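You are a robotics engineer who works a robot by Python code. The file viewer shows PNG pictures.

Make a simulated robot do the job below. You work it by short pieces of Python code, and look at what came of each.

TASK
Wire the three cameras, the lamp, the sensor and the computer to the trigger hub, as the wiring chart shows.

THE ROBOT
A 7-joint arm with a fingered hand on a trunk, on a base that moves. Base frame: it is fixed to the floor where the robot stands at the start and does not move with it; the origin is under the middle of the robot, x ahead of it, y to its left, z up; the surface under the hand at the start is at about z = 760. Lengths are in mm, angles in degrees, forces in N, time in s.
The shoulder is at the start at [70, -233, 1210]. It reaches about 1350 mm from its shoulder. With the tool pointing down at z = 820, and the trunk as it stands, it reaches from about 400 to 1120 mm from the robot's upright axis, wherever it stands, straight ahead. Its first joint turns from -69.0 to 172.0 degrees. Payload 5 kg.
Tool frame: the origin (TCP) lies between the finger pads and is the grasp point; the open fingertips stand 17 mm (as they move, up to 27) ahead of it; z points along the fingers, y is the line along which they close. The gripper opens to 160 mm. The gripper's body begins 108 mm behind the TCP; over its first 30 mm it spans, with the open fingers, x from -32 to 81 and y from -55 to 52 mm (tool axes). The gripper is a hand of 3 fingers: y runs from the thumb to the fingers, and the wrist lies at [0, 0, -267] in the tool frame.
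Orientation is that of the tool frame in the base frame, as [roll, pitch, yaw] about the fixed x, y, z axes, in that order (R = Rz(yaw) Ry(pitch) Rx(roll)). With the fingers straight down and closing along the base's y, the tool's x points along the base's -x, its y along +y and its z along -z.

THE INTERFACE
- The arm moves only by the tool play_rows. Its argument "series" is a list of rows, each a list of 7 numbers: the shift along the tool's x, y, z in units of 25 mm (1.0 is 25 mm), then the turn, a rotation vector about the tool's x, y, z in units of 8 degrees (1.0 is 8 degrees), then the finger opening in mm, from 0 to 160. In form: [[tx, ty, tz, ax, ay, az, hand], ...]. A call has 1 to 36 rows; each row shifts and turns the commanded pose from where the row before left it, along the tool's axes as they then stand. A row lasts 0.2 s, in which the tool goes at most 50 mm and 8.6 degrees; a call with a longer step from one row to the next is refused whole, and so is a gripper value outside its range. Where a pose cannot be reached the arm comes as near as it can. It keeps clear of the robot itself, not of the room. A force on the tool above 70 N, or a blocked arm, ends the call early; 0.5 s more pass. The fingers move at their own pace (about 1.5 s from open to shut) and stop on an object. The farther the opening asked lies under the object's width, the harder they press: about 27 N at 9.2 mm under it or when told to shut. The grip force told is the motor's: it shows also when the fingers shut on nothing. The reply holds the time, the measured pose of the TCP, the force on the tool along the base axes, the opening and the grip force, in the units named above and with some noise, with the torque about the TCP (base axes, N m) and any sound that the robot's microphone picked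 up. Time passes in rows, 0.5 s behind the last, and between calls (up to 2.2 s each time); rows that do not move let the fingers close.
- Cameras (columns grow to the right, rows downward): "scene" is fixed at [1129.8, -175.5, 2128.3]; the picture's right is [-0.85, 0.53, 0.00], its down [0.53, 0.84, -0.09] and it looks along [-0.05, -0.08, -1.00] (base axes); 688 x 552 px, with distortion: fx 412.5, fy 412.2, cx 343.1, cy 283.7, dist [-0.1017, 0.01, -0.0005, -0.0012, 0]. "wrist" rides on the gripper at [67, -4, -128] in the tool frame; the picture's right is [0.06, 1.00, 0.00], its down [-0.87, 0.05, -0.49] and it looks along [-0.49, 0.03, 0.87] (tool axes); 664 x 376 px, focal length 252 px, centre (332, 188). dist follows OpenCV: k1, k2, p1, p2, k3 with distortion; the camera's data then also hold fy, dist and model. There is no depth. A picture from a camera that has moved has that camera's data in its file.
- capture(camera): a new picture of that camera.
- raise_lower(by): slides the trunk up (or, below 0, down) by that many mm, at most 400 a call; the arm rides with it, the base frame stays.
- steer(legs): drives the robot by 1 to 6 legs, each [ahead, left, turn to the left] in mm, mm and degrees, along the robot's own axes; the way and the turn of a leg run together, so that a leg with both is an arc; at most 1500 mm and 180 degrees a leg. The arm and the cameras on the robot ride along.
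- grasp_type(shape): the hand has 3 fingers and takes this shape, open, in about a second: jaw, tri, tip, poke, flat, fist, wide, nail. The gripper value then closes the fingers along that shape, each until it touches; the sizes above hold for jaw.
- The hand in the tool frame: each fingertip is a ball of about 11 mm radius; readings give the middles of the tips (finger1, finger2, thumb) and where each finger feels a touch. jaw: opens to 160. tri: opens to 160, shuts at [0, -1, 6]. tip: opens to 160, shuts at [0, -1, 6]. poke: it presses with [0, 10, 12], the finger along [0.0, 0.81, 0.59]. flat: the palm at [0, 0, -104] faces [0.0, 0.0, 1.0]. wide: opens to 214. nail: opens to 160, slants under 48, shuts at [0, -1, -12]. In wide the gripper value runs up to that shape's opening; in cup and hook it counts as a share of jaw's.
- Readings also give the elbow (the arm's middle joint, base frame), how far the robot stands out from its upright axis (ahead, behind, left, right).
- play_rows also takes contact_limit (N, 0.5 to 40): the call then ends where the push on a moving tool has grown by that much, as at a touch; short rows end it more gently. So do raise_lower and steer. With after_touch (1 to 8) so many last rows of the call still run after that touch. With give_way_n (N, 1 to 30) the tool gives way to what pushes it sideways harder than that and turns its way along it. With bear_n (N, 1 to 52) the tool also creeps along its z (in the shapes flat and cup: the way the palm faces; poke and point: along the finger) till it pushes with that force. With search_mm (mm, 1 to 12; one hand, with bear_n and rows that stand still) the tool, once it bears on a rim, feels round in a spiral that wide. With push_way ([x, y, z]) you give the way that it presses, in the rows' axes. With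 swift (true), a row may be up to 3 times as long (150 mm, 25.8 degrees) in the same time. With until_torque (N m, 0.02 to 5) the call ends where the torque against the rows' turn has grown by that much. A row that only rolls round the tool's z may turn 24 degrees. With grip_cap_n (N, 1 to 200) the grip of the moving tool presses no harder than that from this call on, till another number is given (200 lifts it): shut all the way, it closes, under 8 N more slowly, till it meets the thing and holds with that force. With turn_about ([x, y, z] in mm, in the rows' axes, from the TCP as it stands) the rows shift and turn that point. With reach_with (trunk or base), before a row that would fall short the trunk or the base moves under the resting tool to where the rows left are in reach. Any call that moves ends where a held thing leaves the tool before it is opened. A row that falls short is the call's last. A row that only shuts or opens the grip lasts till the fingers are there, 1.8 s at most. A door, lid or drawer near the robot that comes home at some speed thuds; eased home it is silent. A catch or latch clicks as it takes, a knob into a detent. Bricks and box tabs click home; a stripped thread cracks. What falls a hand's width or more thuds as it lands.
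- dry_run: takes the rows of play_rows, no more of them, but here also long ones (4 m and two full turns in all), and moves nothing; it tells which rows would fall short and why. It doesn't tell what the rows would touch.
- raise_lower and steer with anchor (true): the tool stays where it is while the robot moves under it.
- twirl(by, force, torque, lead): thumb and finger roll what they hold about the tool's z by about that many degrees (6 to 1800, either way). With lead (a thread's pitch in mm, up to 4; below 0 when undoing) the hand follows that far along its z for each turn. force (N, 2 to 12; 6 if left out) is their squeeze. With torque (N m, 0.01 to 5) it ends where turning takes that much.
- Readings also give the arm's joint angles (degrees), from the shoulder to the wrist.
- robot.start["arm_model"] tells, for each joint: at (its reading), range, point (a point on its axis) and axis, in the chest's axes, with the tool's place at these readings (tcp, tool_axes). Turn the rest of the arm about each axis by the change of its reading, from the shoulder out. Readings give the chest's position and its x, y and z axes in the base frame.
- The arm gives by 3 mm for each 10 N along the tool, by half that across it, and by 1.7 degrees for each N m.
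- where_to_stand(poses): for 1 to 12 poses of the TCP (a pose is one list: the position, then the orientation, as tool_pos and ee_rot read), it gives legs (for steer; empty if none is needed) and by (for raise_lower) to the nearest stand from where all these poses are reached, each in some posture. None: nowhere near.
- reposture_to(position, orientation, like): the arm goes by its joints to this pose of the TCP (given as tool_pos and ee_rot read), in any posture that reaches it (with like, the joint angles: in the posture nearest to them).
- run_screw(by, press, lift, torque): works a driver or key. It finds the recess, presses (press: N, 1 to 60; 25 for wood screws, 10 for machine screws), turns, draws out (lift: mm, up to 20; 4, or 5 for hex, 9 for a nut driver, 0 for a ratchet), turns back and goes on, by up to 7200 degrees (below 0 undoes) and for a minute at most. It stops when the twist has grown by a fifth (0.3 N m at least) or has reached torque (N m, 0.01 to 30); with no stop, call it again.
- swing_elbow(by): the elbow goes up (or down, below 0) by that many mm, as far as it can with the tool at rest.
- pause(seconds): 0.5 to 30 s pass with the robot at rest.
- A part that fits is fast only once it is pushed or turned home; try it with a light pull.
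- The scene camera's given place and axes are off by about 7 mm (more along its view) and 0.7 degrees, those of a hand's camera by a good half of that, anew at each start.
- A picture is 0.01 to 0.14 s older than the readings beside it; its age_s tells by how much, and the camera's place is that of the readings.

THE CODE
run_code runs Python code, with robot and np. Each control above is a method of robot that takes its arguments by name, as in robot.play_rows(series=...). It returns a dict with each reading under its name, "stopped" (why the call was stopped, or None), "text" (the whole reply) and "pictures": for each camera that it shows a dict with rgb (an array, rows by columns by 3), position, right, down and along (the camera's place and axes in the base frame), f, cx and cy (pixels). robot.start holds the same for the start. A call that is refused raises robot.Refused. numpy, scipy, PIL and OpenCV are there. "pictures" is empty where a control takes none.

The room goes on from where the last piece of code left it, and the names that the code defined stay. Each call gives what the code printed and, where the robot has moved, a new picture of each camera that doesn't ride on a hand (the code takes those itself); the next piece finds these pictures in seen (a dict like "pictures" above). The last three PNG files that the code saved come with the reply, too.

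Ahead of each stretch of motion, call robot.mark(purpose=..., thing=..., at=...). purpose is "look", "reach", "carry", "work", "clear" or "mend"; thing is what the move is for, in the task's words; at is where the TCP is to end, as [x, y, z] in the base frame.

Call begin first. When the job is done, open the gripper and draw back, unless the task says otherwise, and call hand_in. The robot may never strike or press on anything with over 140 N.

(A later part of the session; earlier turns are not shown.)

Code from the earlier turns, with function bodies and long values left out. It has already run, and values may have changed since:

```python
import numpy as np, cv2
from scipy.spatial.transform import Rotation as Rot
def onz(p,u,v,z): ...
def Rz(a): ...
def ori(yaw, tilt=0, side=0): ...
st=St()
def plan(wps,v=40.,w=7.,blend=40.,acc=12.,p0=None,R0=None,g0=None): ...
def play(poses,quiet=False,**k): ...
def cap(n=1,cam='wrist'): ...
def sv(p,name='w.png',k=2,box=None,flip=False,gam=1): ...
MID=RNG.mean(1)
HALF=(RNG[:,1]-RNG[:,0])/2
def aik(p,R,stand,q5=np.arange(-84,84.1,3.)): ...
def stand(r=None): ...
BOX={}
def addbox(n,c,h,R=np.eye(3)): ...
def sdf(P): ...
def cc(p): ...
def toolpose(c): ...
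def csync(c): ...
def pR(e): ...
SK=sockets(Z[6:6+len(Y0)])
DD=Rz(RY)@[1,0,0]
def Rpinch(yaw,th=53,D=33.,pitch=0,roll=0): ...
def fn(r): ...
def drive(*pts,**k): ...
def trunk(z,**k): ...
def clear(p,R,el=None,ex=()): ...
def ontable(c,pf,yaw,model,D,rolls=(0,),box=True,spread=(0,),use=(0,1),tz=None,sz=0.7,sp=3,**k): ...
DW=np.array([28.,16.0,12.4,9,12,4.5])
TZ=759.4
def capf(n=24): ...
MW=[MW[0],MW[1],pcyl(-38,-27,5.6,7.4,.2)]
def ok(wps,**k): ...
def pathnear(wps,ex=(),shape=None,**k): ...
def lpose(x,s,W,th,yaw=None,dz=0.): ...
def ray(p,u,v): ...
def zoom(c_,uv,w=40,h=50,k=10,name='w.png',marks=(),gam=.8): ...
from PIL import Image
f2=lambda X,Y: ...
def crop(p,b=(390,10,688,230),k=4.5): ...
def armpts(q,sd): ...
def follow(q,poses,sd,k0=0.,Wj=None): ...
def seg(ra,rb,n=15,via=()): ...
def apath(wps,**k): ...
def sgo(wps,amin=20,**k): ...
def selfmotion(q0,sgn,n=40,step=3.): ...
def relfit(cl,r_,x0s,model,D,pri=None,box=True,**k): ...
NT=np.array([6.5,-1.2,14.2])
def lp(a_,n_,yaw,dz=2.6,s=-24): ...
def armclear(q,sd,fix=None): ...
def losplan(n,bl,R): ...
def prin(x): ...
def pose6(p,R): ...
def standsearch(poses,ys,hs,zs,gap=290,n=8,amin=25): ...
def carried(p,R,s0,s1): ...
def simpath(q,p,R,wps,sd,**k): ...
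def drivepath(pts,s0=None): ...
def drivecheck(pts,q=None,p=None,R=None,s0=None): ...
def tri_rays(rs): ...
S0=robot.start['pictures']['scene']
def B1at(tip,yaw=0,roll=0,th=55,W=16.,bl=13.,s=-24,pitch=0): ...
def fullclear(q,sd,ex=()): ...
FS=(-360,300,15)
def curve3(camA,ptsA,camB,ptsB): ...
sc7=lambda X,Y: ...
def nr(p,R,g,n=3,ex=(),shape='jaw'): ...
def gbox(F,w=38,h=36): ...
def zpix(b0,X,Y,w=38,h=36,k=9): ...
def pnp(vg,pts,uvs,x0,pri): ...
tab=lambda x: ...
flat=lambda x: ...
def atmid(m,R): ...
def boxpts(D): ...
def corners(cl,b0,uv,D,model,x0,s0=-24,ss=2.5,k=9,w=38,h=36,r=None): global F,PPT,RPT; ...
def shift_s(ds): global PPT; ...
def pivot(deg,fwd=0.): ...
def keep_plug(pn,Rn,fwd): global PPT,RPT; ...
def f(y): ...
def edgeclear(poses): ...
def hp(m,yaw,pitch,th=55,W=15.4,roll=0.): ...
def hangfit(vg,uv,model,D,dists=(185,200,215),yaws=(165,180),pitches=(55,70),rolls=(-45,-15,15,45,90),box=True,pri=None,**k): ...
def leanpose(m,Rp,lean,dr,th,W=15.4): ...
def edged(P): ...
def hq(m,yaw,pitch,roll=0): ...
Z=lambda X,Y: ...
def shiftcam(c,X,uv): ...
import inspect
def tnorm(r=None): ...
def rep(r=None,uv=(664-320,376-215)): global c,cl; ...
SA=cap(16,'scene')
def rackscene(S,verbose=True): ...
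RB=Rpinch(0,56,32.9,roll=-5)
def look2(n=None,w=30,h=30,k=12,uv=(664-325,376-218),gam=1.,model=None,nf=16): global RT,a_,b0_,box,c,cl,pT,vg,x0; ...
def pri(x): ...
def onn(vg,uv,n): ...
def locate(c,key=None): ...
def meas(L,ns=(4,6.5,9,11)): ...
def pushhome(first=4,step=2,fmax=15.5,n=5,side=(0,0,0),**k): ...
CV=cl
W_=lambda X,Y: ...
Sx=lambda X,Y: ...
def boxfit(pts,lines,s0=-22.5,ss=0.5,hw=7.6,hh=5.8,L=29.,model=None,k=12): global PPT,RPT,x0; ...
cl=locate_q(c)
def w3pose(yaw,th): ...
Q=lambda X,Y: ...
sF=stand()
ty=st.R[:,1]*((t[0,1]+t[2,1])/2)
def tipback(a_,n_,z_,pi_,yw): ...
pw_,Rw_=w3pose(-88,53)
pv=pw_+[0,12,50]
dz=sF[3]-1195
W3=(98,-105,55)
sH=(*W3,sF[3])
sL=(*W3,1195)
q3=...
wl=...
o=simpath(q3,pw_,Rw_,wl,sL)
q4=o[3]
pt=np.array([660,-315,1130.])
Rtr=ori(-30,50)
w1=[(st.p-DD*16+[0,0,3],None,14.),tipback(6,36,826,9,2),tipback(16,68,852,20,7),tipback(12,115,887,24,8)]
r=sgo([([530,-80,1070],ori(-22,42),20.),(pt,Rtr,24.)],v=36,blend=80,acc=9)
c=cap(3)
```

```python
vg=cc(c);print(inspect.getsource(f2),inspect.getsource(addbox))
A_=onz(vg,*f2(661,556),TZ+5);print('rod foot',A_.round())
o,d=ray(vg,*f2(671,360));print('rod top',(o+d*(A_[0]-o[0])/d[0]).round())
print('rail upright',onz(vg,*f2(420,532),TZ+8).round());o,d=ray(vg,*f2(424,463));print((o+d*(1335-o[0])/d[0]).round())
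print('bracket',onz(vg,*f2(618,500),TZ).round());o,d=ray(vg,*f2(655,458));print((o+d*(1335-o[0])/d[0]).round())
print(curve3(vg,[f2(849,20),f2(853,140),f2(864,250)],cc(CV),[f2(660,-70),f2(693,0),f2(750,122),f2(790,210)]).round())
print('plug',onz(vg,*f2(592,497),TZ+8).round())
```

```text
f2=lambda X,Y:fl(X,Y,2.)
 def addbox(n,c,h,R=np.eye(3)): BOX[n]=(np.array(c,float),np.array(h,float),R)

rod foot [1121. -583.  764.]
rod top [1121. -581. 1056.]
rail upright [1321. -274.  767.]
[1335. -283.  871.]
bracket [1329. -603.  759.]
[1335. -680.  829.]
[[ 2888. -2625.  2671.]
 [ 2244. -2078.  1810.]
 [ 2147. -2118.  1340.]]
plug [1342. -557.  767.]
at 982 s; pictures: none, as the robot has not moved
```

```python
addbox('rod',[1135,-592,910],[22,22,150]);addbox('rail',[1335,-270,815],[45,20,60]);addbox('bracket',[1335,-690,795],[22,85,38])
print(clear(pw_,Rw_),nr(pw_,Rw_,26,n=4))
r=drive(W3);print(r['chest position'],r['stands out'])
```

```text
(30, 'plates') [(-0.3, 'table', 'thnail'), (28.0, 'bracket', 'f2nail'), (29.5, 'plates', 'wrist'), (35.1, 'rail', 'wrist')]
t 987.5 pos [1264.9, 66.8, 1130.4] rot [-179.7, 50.0, -169.7] F [0.1, -0.9, 0.0] M [0.02, -0.03, 0.01] w 23.2 gf 0.0 stop None
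[97.6, -111.7, 54.0]
[105.7, -110.2, 1532.1] [875.0, 280.0, 280.0, 885.0]
at 988 s; pictures: scene
```

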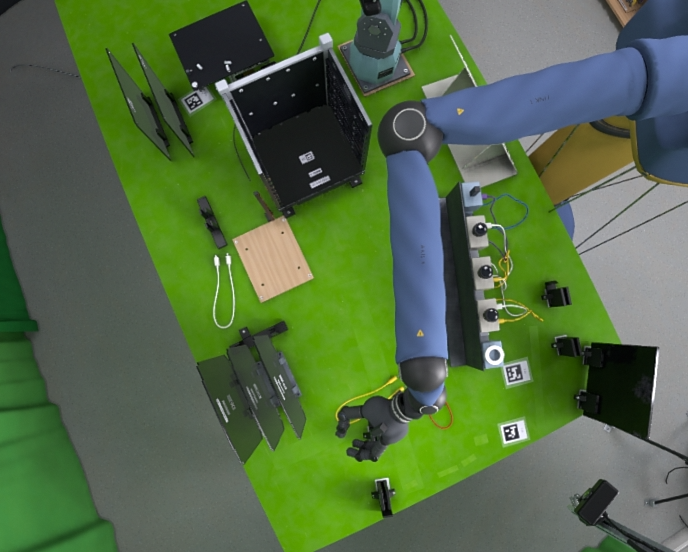

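```python
sN=stand();q0=np.array(st.last['joint angles']);print(sN,q0)
def simtrunk(q,z1,n=12):
    s0=stand();ps=[(st.p+[0,0,(s0[3]-z1)*k/n],st.R) for k in range(n+1)];qs=follow(q,ps,s0)
    return qs[-1].round(),min(fullclear(q_,(*s0[:3],s0[3]+(z1-s0[3])*k/n)) for k,q_ in enumerate(qs)),round(float(min((HALF-np.abs(q_-MID)).min() for q_ in qs)))
for z1 in (1195,1230):
    o=simtrunk(q0,z1);print(o);sL=(*sN[:3],z1)
    o2=simpath(o[0],st.p,st.R,[([1260,-330,1050],ori(-45,50),24),([1320,-510,900],Rw_,24),(pw_,Rw_,24)],sL);print(o2,armpts(o2[3],sL)[0][3].round())
    print([(q[:7].round().tolist(),fullclear(q,sL)) for q in aik(pw_,Rw_,sL,np.arange(-84,84.1,12.)) if q[2]<30][:4])
S=cap(2,'scene');print([onz(S,u,v,z).round() for u,v,z in ((632,130,1480),(640,175,1480),(618,45,1531),(598,125,1100))])
```

```text
(97.6, -111.7, 54.0, 1532.1) [ 39.2  75.2 -44.9  91.2 -44.  -48.3  32.2]
(array([ 69.,  70., -33.,  87., -91., -49.,  42.]), (88, 'rig2'), -7)
(-32, 5, (24, 'plates'), array([ 65.,  66., -53.,   9., -60., -66.,  90.]), 26) [ 869. -291. 1112.]
[([34.0, 66.0, -6.0, 30.0, -36.0, -87.0, 64.0], (32, 'plates')), ([33.0, 60.0, -5.0, 30.0, 36.0, -87.0, -2.0], (12, 'rail')), ([28.0, 65.0, 0.0, 34.0, -24.0, -90.0, 53.0], (32, 'plates')), ([28.0, 62.0, -2.0, 34.0, 24.0, -90.0, 9.0], (14, 'sensrod'))]
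(array([ 64.,  71., -34.,  89., -87., -49.,  42.]), (88, 'rig2'), -3)
(-27, 5, (24, 'plates'), array([ 60.,  64., -49.,   7., -54., -65.,  86.]), 11) [ 866. -281. 1120.]
[([31.0, 64.0, -4.0, 30.0, -24.0, -86.0, 55.0], (32, 'plates')), ([30.0, 60.0, -3.0, 30.0, 24.0, -86.0, 10.0], (27, 'rail')), ([28.0, 63.0, -1.0, 33.0, -12.0, -88.0, 44.0], (32, 'plates')), ([27.0, 61.0, -1.0, 33.0, 12.0, -88.0, 22.0], (32, 'plates'))]
[array([ 521., -186., 1480.]), array([ 561., -113., 1480.]), array([ 490., -319., 1531.]), array([ 248., -255., 1100.])]
at 988 s; pictures: none, as the robot has not moved
```

```python
r=trunk(1390)
pv=pw_+[0,12,48];pa=pv+[0,0,162]
w1=[([1235,-150,1010],ori(-15,50),24.),([1262,-400,1010],ori(-58,52),24.),(pa,Rw_,24.)]
print(pathnear(w1,v=36,blend=120));print(apath(w1,v=36,blend=120));ok(w1,v=36,blend=120)
```

```text
t 989.9 pos [1265.6, 66.1, 987.9] rot [-179.7, 50.1, -169.8] F [0.4, -1.0, 0.7] M [0.02, -0.03, 0.0] w 23.2 gf 0.0 stop None
[('plates', (54.2, 'wrist')), ('rail', (112.2, 'f1nail')), ('clip', (112.6, 'f10.0')), ('rod', (135.4, 'th1.75'))]
((56, 'plates'), -10, array([ 60.,  68., -43.,  16., -64., -73.,  92.]))
23 clear (54, 'plates') | every row is in reach
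at 990 s; pictures: scene
```

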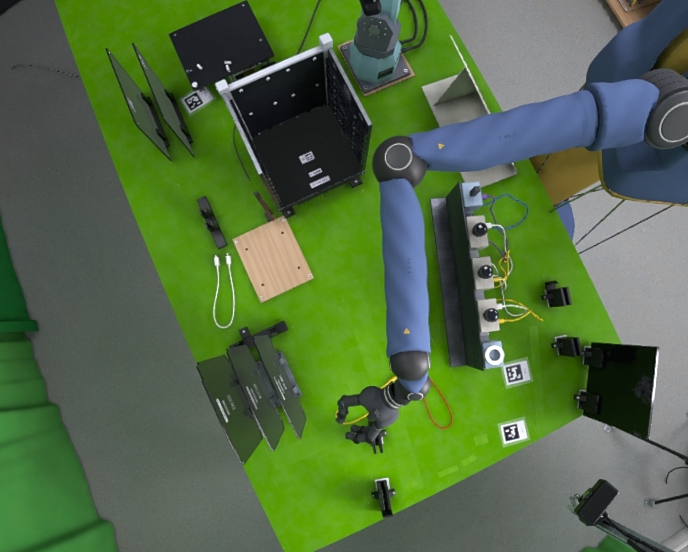

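```python
S2=cap(2,'scene')
for u1,u2 in (((640,176),(603,187)),((632,135),(600,152))):
    o1,d1=ray(S,*u1);o2,d2=ray(S2,*u2);print(tri_rays([(o1-[0,0,142],d1),(o2,d2)]))
Image.fromarray(np.hstack([crop(S,(520,20,688,260),4),crop(S2,(520,20,688,260),4)])).save('o.png')
r=sgo(w1,v=36,blend=120,acc=9);print(r['joint angles'],r['elbow'])
q=np.array(r['joint angles']);print([fullclear(q,(*stand()[:3],z)) for z in (1390,1300,1230,1185)])
```

```text
(array([ 345.42,  -96.27, 1094.99]), [9.3, 9.3])
(array([ 202.47, -185.5 ,  989.06]), [5.2, 5.2])
24 clear (54, 'plates') | every row is in reach
arm ((56, 'plates'), -10, array([ 60.,  68., -43.,  16., -64., -73.,  92.]))
t 998.3 pos [1342.5, -536.7, 993.4] rot [149.2, 45.6, 54.0] F [-0.1, 0.0, 1.0] M [0.0, 0.0, 0.02] w 23.1 gf 0.0 stop None
[19.7, 64.4, 7.4, 44.4, -1.1, -96.1, 31.4] [804.0, -392.0, 1179.0]
[(76, 'plates'), (29, 'plates'), (29, 'plates'), (11, 'sensrod')]
at 998 s; pictures: scene, o.png
```

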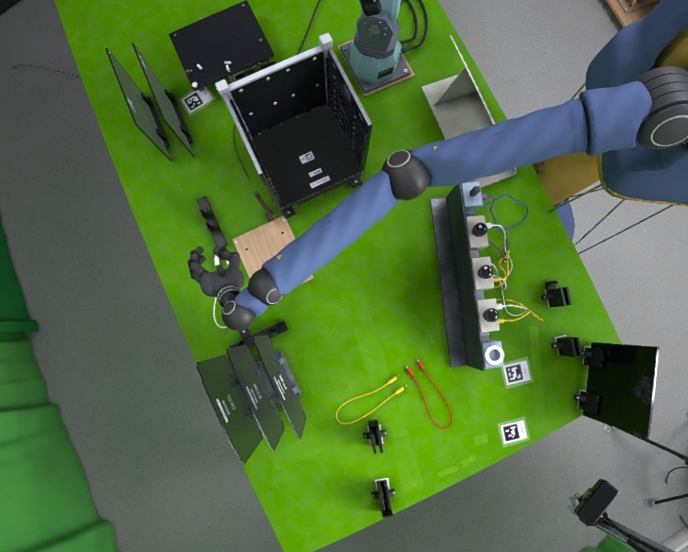

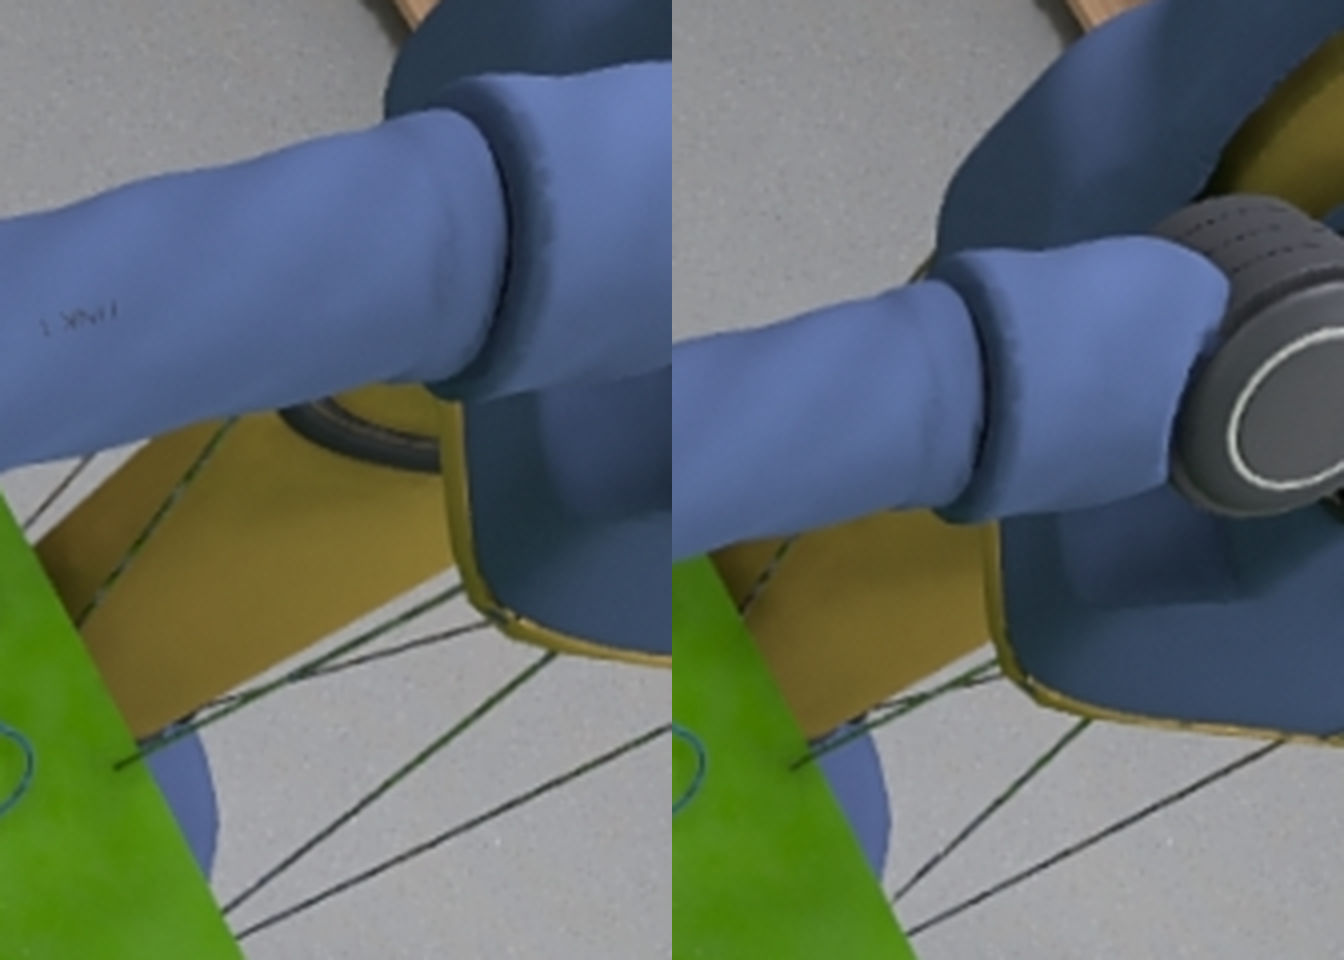

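```python
C_=lambda X,Y:(520+X/4,20+Y/4)
for u1,u2 in (((385,100),(265,225)),((510,622),(358,685)),((440,400),(308,520)),((445,520),(315,610)),((435,5),(340,90))):
    o1,d1=ray(S,*C_(*u1));o2,d2=ray(S2,*C_(*u2));X_,e=tri_rays([(o1-[0,0,142],d1),(o2,d2)]);print(X_.round(),e,(Rz(54).T@(X_-[105.7,-110.2,1390])).round())
for z in (1050,1100,1150,1200):
    Pz=np.array([onz(S2,*C_(*u),z) for u in ((440,10),(340,90),(265,225),(262,280),(308,520),(315,610),(358,685),(520,730))])
    print(z,Pz[:,:2].round().tolist(),[round(float(sdf(Pz-[0,0,dz_])['chart'].min())) for dz_ in (100,130,160)])
```

```text
[ 187. -389. 1102.] [0.3, 0.3] [-178. -230. -288.]
[ 357.  -85. 1125.] [3.4, 3.4] [ 168. -188. -265.]
[ 374. -203. 1194.] [6.5, 6.5] [  83. -271. -196.]
[ 329. -147. 1096.] [3.2, 3.2] [ 101. -203. -294.]
[-339. -543.  716.] [5.8, 5.8] [-612.  105. -674.]
1050 [[-119.0, -477.0], [9.0, -461.0], [139.0, -400.0], [170.0, -366.0], [256.0, -199.0], [293.0, -143.0], [298.0, -82.0], [206.0, 10.0]] [187, 173, 160]
1100 [[-61.0, -463.0], [61.0, -448.0], [185.0, -389.0], [214.0, -357.0], [296.0, -198.0], [332.0, -144.0], [336.0, -86.0], [249.0, 1.0]] [182, 169, 156]
1150 [[-3.0, -449.0], [113.0, -434.0], [231.0, -379.0], [259.0, -348.0], [337.0, -197.0], [371.0, -146.0], [375.0, -91.0], [292.0, -7.0]] [179, 166, 154]
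1200 [[55.0, -435.0], [165.0, -421.0], [277.0, -369.0], [303.0, -339.0], [377.0, -196.0], [409.0, -147.0], [414.0, -95.0], [335.0, -16.0]] [176, 163, 152]
at 998 s; pictures: none, as the robot has not moved
```

```python
r=trunk(1230,contact_limit=8);print(r['joint angles'],r['elbow'])
c=capf(12);CW1=c;sv(c,'w.png',2,flip=True)
F=ontable(c,[1337,-571,0],-111,MW,DW,rolls=(90,),spread=(-6,0,6),tz=761.5)
```

```text
t 1008.7 pos [1343.4, -537.6, 834.0] rot [148.9, 45.7, 53.9] F [-0.5, -0.9, -0.4] M [0.01, 0.02, 0.01] w 23.1 gf 0.0 stop None
[20.0, 64.4, 6.9, 43.9, -1.8, -95.8, 32.3] [807.0, -389.6, 1023.0]
sc 93 [1335.2  -566.7   769.51 -115.     -0.27   90.94] sd [0.1  0.51 0.27 0.22 0.33 0.44] ran [-156.82 -814.36  769.51]
at 1009 s; pictures: scene, w.png, f.png
```

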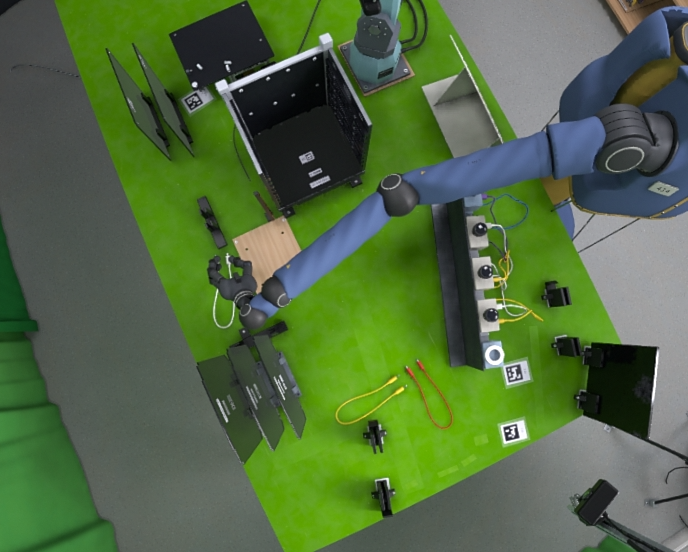

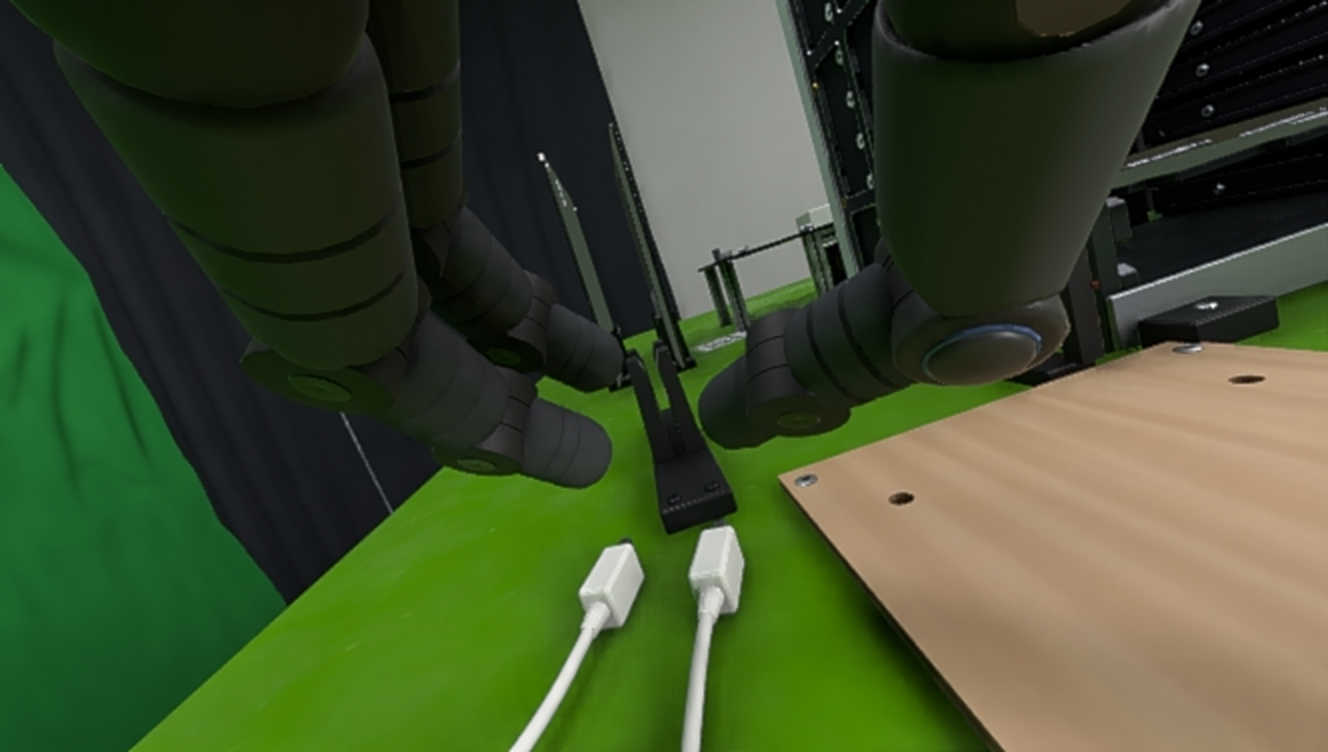

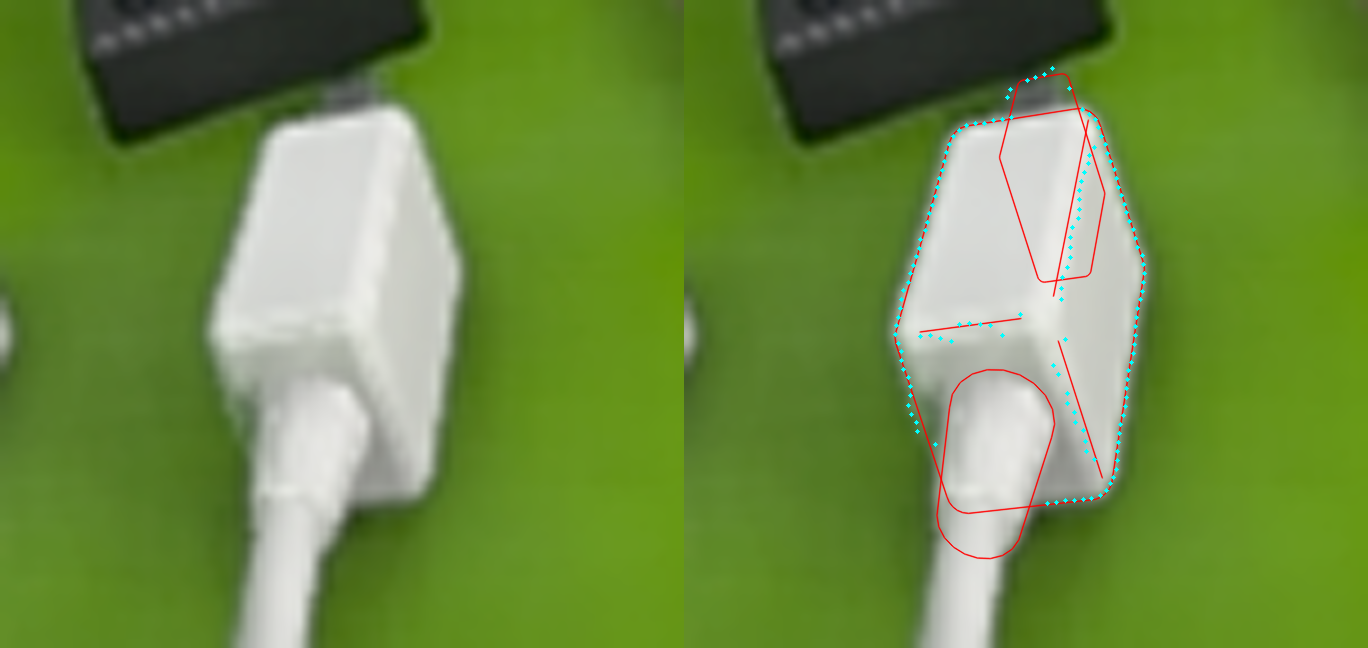

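```python
vg=cc(c);xw=F['x'].copy()
o1,d1=ray(vg,*f2(779,474));S=cap(4,'scene')
for z in (765,770,775,780): print(z,onz(vg,*f2(779,474),z).round(),onz(vg,*f2(970,745),z).round(),onz(vg,*f2(1172,342),z).round())
addbox('board',[1207,-492,765],[98,116,8],Rz(-6.5))
for yw in (-92,-98,-104):
    x_=np.r_[xw[:3]+Rz(xw[3])@[-22,0,0]+Rz(yw)@[22,0,0],yw,0,0];p,R=lpose(x_,-22,12.4,53,dz=4)
    print(yw,nr(p,R,24,n=5)[1:]);w1=[(p+[0,0,25],R,24.),(p,R,24.)];print(apath(w1,v=10));ok(w1,v=10)
```

```text
765 [1292. -616.  765.] [1315. -473.  765.] [1098. -590.  765.]
770 [1296. -605.  770.] [1317. -469.  770.] [1111. -580.  770.]
775 [1299. -594.  775.] [1320. -465.  775.] [1124. -570.  775.]
780 [1302. -583.  780.] [1322. -461.  780.] [1137. -561.  780.]
-92 [(2.1, 'table', 'thnail'), (23.0, 'plates', 'wrist'), (30.0, 'bracket', 'f20.0'), (35.1, 'rail', 'wrist')]
((20, 'plates'), 19, array([ 28.,  63.,  -0.,  33.,  -1., -92.,  35.]))
6 clear (19, 'plates') | every row is in reach
-98 [(2.1, 'table', 'thnail'), (21.1, 'plates', 'wrist'), (29.1, 'bracket', 'f20.0'), (35.6, 'rail', 'wrist')]
((19, 'plates'), 17, array([ 43.,  62., -13.,  19.,   0., -90.,  37.]))
6 clear (17, 'plates') | every row is in reach
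-104 [(2.3, 'board', 'th1.25'), (21.8, 'plates', 'wrist'), (28.3, 'bracket', 'f20.0'), (37.5, 'rail', 'wrist')]
((17, 'plates'), -1, array([ 56.,  58., -20.,   6.,  15., -86.,  26.]))
6 clear (16, 'plates') | would fall short: row 3, 4, 5 (row 3: the arm is stretched; short by 6.0 mm and 2.0 degrees; the last pose is in reach with the trunk moved by -100.0 mm; with reach_with the robot looks for a place from which the rows are in reach
at 1009 s; pictures: scene
```

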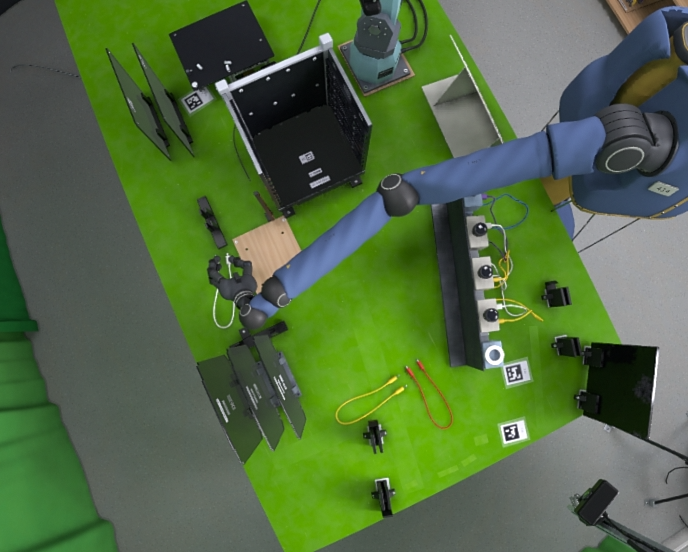

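```python
yw=-97;x_=np.r_[xw[:3]+Rz(xw[3])@[-21.5,0,0]+Rz(yw)@[22,0,0],yw,0,0];pg,Rg=lpose(x_,-22,12.4,53,dz=4)
f0=np.array(st.last['wrist_force'])*0
r=sgo([(pg+[0,0,22],Rg,24.),(pg,Rg,24.)],v=9,w=3,acc=3,blend=8,hold=3,amin=15);print(r['mean force'],r.get('touch'),r['joint angles'])
c=capf(12);sv(c,'w.png',2,flip=True)
F=ontable(c,xw[:3],-115,MW,DW,rolls=(90,),spread=(-3,0,3),tz=761.5,sz=1.)
x=F['x'];pT,RT=toolpose(c);print([(pR([x[3],0,0]).T@(pT+RT@np.array(q)-x[:3])).round(1).tolist() for q in r['fingertips']], pR([x[3],0,0]).T@(pT+RT@[7.5,0,5.6]-x[:3]),(pT+RT@(np.array(r['fingertips'][2])+NT))[2])
```

```text
8 clear (17, 'plates') | every row is in reach
arm ((19, 'plates'), 19, array([ 39.,  62., -10.,  23.,   0., -91.,  37.]))
t 1011.1 pos [1341.6, -544.7, 785.4] rot [149.9, 45.5, 45.4] F [-1.2, 0.1, 5.4] M [-0.02, 0.13, -0.01] w 23.2 gf 0.0 stop None
[-0.81, 0.71, 4.57] [None, None, [7.0, -25.2, 18.1]] [42.3, 62.1, -12.5, 20.0, 0.4, -89.4, 36.6]
sc 60 [1336.05 -566.36  768.12 -114.72    0.18   90.11] sd [0.2  0.59 0.15 0.26 0.25 0.55] ran [-156.15 -814.97  768.12]
[[-28.5, 23.2, 9.4], [-7.8, 16.5, 31.3], [-17.7, -21.5, 5.5]] [-22.19   0.89   7.6 ] 759.9850276511743
at 1011 s; pictures: scene, w.png, f.png
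```

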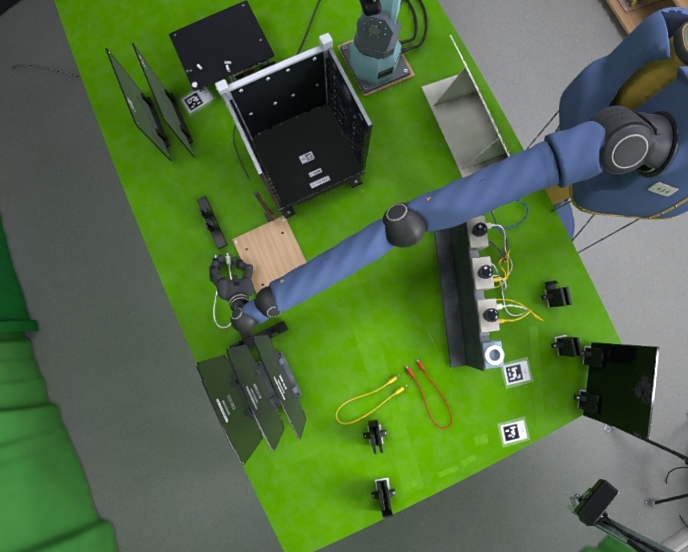

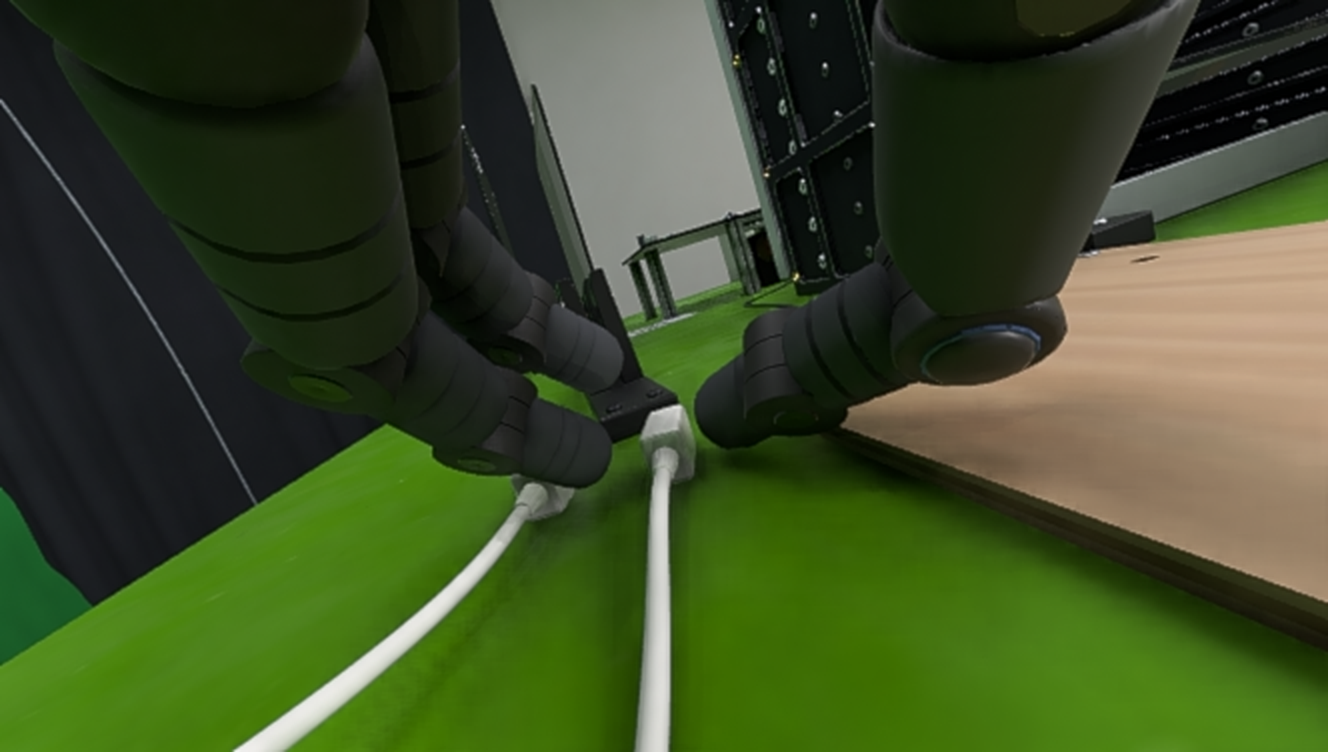

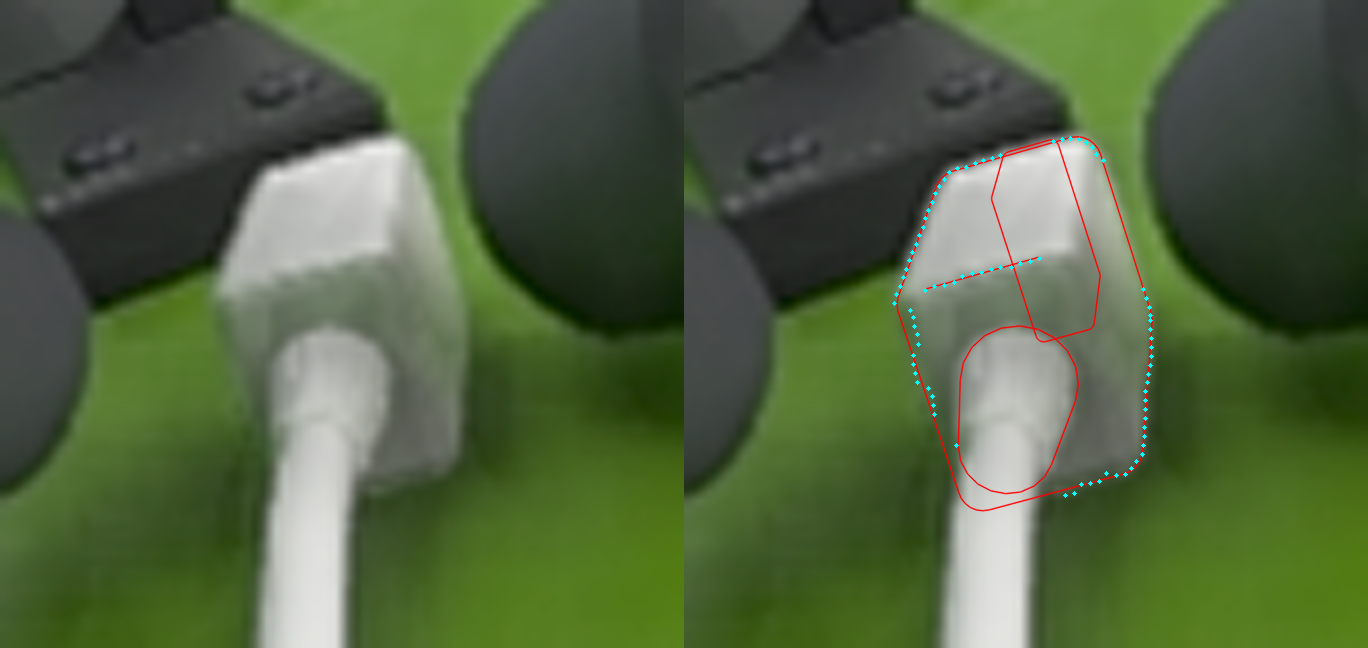

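```python
p1=st.p+Rz(-115)@[1.5,-0.5,0.2]
r=play([(p1,st.R,24.),(p1,st.R,0.)]+[(p1,st.R,0.)]*4,grip_cap_n=6,quiet=True)
print(r['mean force'],r['finger_force'],r.get('touch'),r['fingertips'],r['stopped'])
c=capf(8);csync(c);zoom(c,(664-325,376-222),w=40,h=36,k=12,name='w.png',gam=.6);print(st.p)
```

```text
[0.07, 0.09, -0.06] 5.9 [[10.7, 6.9, 5.5], None, [4.6, -4.4, 6.6]] [[14.4, 14.2, 7.3], [-14.3, 7.2, 4.2], [0.1, -13.9, 3.7]] None
[1343.09 -546.47  783.33]
at 1013 s; pictures: scene, w.png
```

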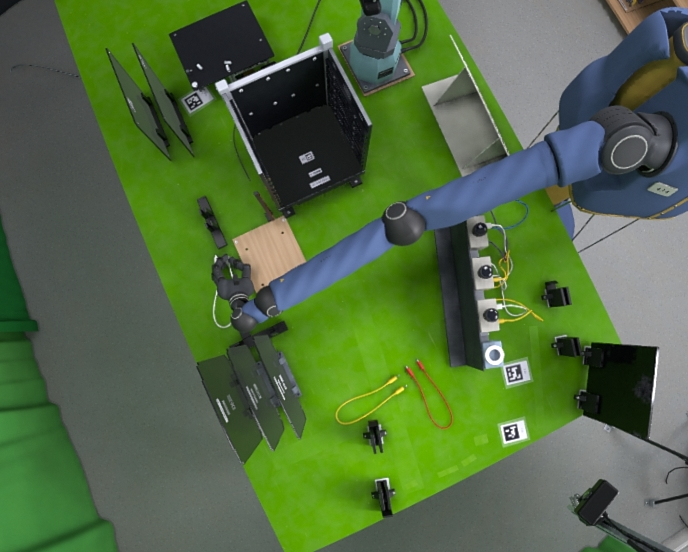

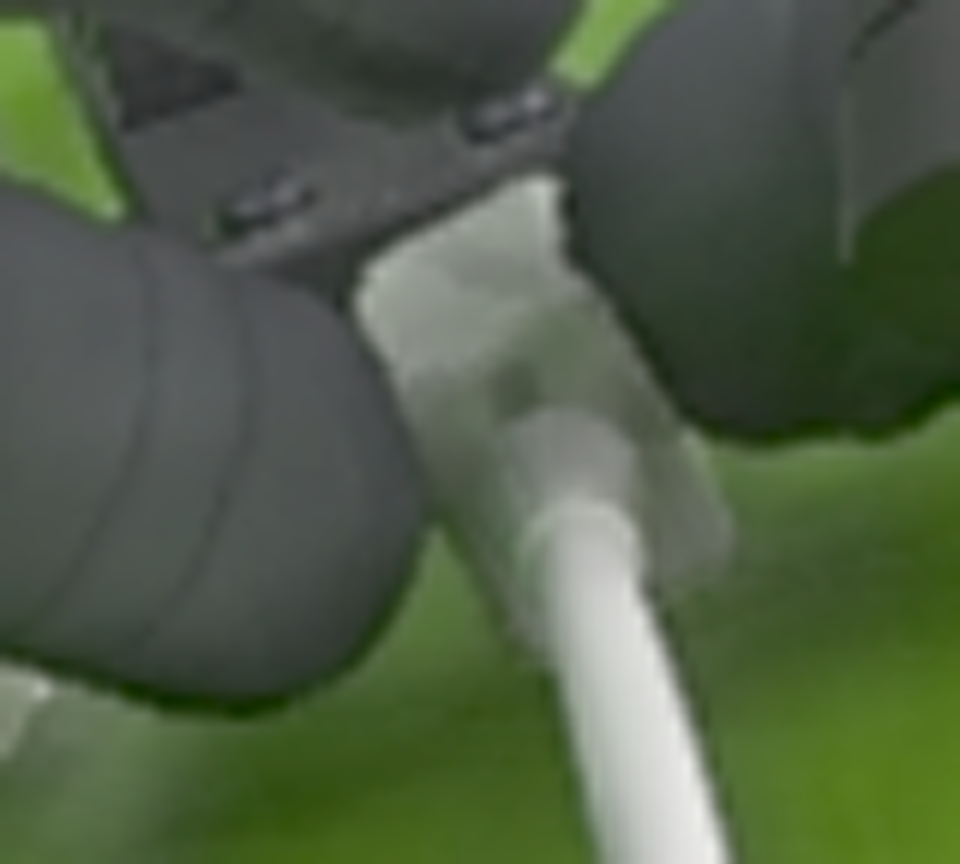

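```python
robot.mark(purpose='carry',thing='white lead to CAM B DATA',at=[float(v) for v in SK['B_DATA']])
RB3=Rpinch(0,53,32.9,roll=-5);print(np.degrees(Rot.from_matrix(st.R.T@pR([-97,0,0])@RB3).as_rotvec()))
wl=[(st.p+[-2,0,50],None,None),([1320,-520,900],pR([-80,0,15])@RB3,None),([1285,-450,1010],pR([-55,0,50])@RB3,None)]
print(pathnear(wl,v=16,w=4,blend=40))
r=sgo(wl,v=16,w=4,acc=3,blend=40,amin=15,grip_cap_n=8);print(r['finger_force'],r.get('touch'),r['fingertips'],r['stopped'],r['joint angles'],r['elbow'])
c=capf(4);zoom(c,(664-325,376-222),w=40,h=36,k=12,name='w.png',gam=.6);
```

```text
[ 1.2  -0.9  -2.31]
[('table', (15.0, 'f1nail')), ('board', (15.5, 'th1.25')), ('plates', (20.4, 'wrist')), ('bracket', (35.1, 'f20.0'))]
24 clear (20, 'plates') | every row is in reach
arm ((23, 'plates'), 16, array([-13.,  46.,  55., 100.,   2., -72.,  28.]))
time_s: 1017.8
tool_pos: [1287.1, -458.7, 991.1]
ee_rot: [117.7, 14.9, 65.6]
wrist_force: [0.9, -0.6, -2.5]
moment: [-0.16, -0.08, -0.07]
width: 1.3
finger_force: 7.6
shape: jaw
fingertips: [[14.4, 13.1, 6.0], [-14.8, 5.3, 4.0], [0.6, -13.3, 5.3]]
touch: [[10.8, 6.0, 5.2], -, [5.5, -5.4, 5.2]]
joint angles: [-16.9, 49.8, 50.8, 96.5, 6.5, -77.6, 28.2]
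elbow: [643.4, -510.3, 896.6]
joints allow a turn about the tool's z of: [360.0, -290.0]
the upper arm leant on something, up to 85 N
trunk travel left (down, up): [-621.0, 319.0]
robot x, y, heading: [97.5, -111.6, 54.0]
stands out: [490.0, 280.0, 280.0, 1195.0]
chest position: [102.7, -108.9, 1229.8]
chest axes: [[0.5845, 0.8114, -0.0025], [-0.8114, 0.5845, 0.0054], [0.0059, -0.0012, 1.0]]
hardest press of base, trunk or arm so far: 84 N
stops so far: 2, the hardest at 76 N
stopped in row 22: the arm was blocked (upper arm on something outside); the commanded pose is now the measured one
7.6 [[10.8, 6.0, 5.2], None, [5.5, -5.4, 5.2]] [[14.4, 13.1, 6.0], [-14.8, 5.3, 4.0], [0.6, -13.3, 5.3]] stopped in row 22: the arm was blocked (upper arm on something outside); the commanded pose is now the measured one [-16.9, 49.8, 50.8, 96.5, 6.5, -77.6, 28.2] [643.4, -510.3, 896.6]
at 1018 s; hardest press of base, trunk or arm so far: 84 N; pictures: scene, w.png
```

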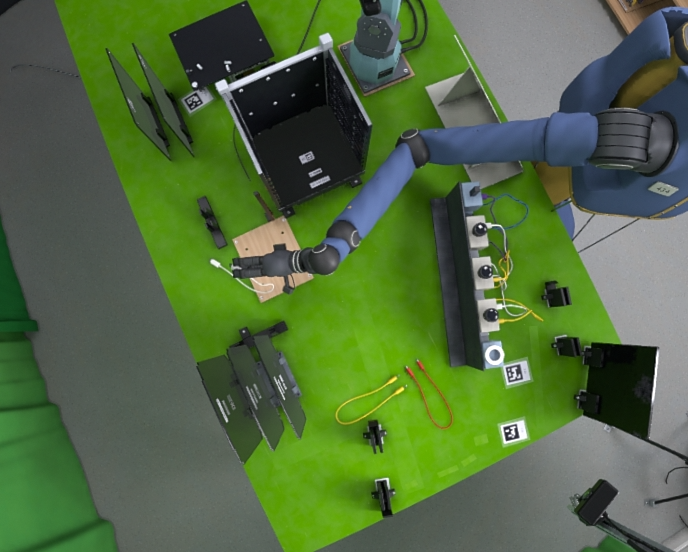

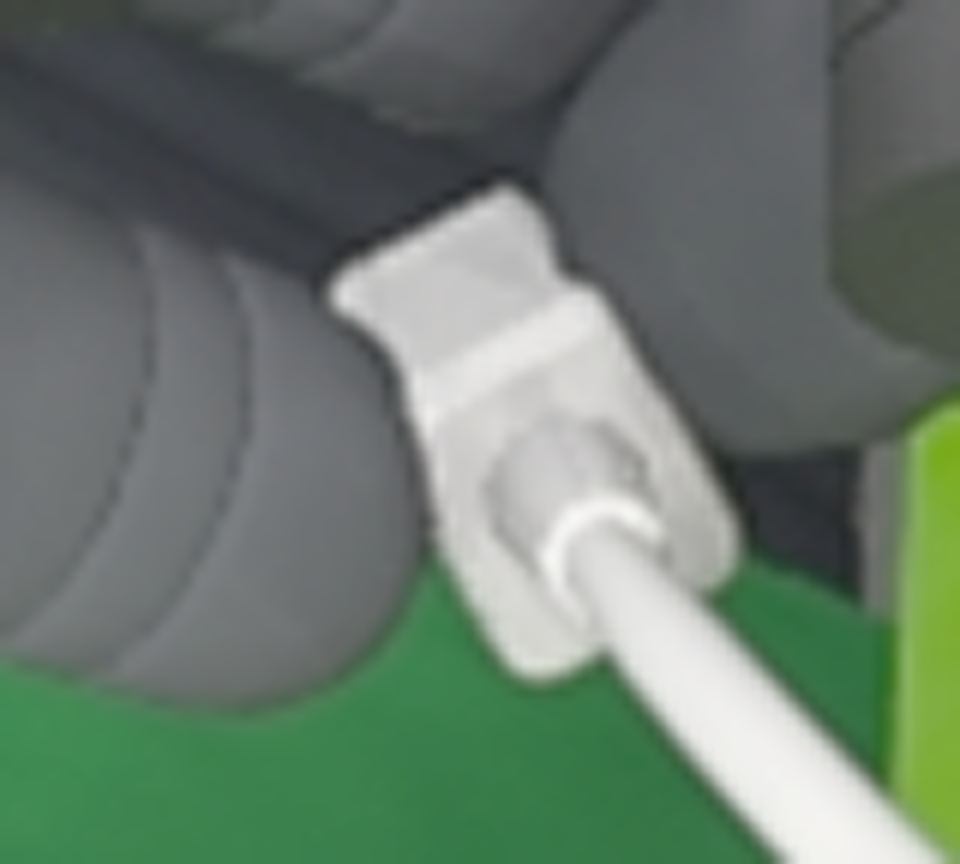

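```python
S=cap(8,'scene');b=(400,20,560,220)
Image.fromarray(np.hstack([crop(S0,b,4),crop(SA,b,4),crop(S,b,4)])).save('o.png')
print(st.last['text'][-420:])
```

```text
.0]
robot x, y, heading: [97.5, -111.6, 54.0]
stands out: [490.0, 280.0, 280.0, 1195.0]
chest position: [102.7, -108.9, 1229.8]
chest axes: [[0.5845, 0.8114, -0.0025], [-0.8114, 0.5845, 0.0054], [0.0059, -0.0012, 1.0]]
hardest press of base, trunk or arm so far: 84 N
stops so far: 2, the hardest at 76 N
stopped in row 22: the arm was blocked (upper arm on something outside); the commanded pose is now the measured one
at 1018 s; hardest press of base, trunk or arm so far: 84 N; pictures: o.png
```

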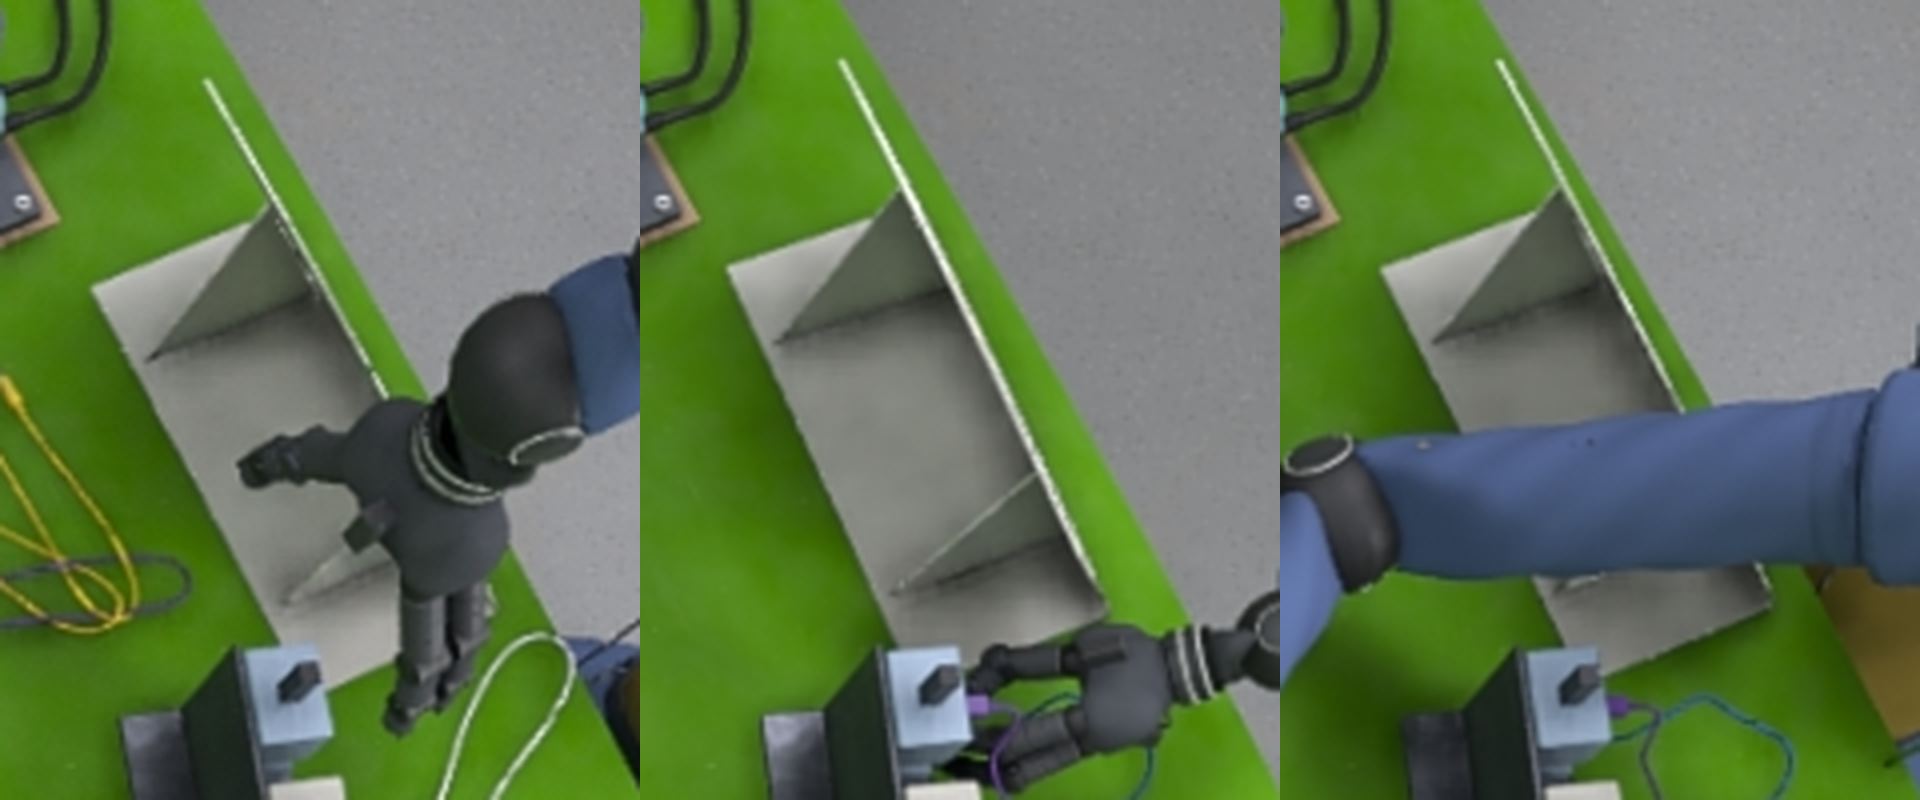

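```python
def apath(wps,**k):
    ps=[(st.p,st.R)]+[(p,R) for p,R,g in plan(wps,**{a:b for a,b in k.items() if a in('v','w','blend','acc')})];sd=stand()
    qs=follow(st.last['joint angles'],ps,sd);cs=[min(armclear(q,sd,p),fullclear(q,sd)) for (p,R),q in zip(ps,qs)]
    return min(cs),round(float(min((HALF-np.abs(q-MID)).min() for q in qs))),qs[-1].round(),armpts(qs[-1],sd)[0][3].round()
for n in ('chart','chartbase'): BOX[n]=(BOX[n][0]+[-13,-6,0],)+BOX[n][1:]
q=np.array(st.last['joint angles']);print([fullclear(q,(*stand()[:3],z)) for z in (1230,1280,1330,1430,1530)],[clear(st.p+[0,0,z],st.R) for z in (0,100,300)])
robot.mark(purpose='mend',thing='lift the arm off the chart stand, white lead held',at=[float(v) for v in st.p+[0,0,300]])
r=trunk(1530);print(r['text'][-500:])
c=capf(4);zoom(c,(664-325,376-222),w=40,h=36,k=12,name='w.png',gam=.6);
```

```text
[(-37, 'chart'), (3, 'chart'), (39, 'chart'), (64, 'cube'), (125, 'cube')] [(130, 'rod'), (152, 'rod'), (182, 'rig2')]
t 1022.6 pos [1288.1, -461.2, 1290.9] rot [117.9, 15.0, 65.5] F [0.5, 0.0, -1.2] M [-0.02, -0.03, -0.01] w 1.3 gf 7.8 stop None
, -, [6.0, -5.7, 6.2]]
joint angles: [-17.1, 50.0, 50.6, 96.8, 6.7, -78.2, 28.5]
elbow: [640.4, -515.0, 1198.1]
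the upper arm leant on something, up to 45 N
trunk travel left (down, up): [-921.0, 19.0]
robot x, y, heading: [97.4, -111.7, 54.0]
stands out: [491.0, 280.0, 280.0, 1196.0]
chest position: [105.4, -113.9, 1531.0]
chest axes: [[0.5849, 0.8111, -0.0013], [-0.8111, 0.5849, 0.007], [0.0064, -0.003, 1.0]]
hardest press of base, trunk or arm so far: 84 N
stops so far: 2, the hardest at 76 N
at 1025 s; hardest press of base, trunk or arm so far: 84 N; pictures: scene, w.png
```

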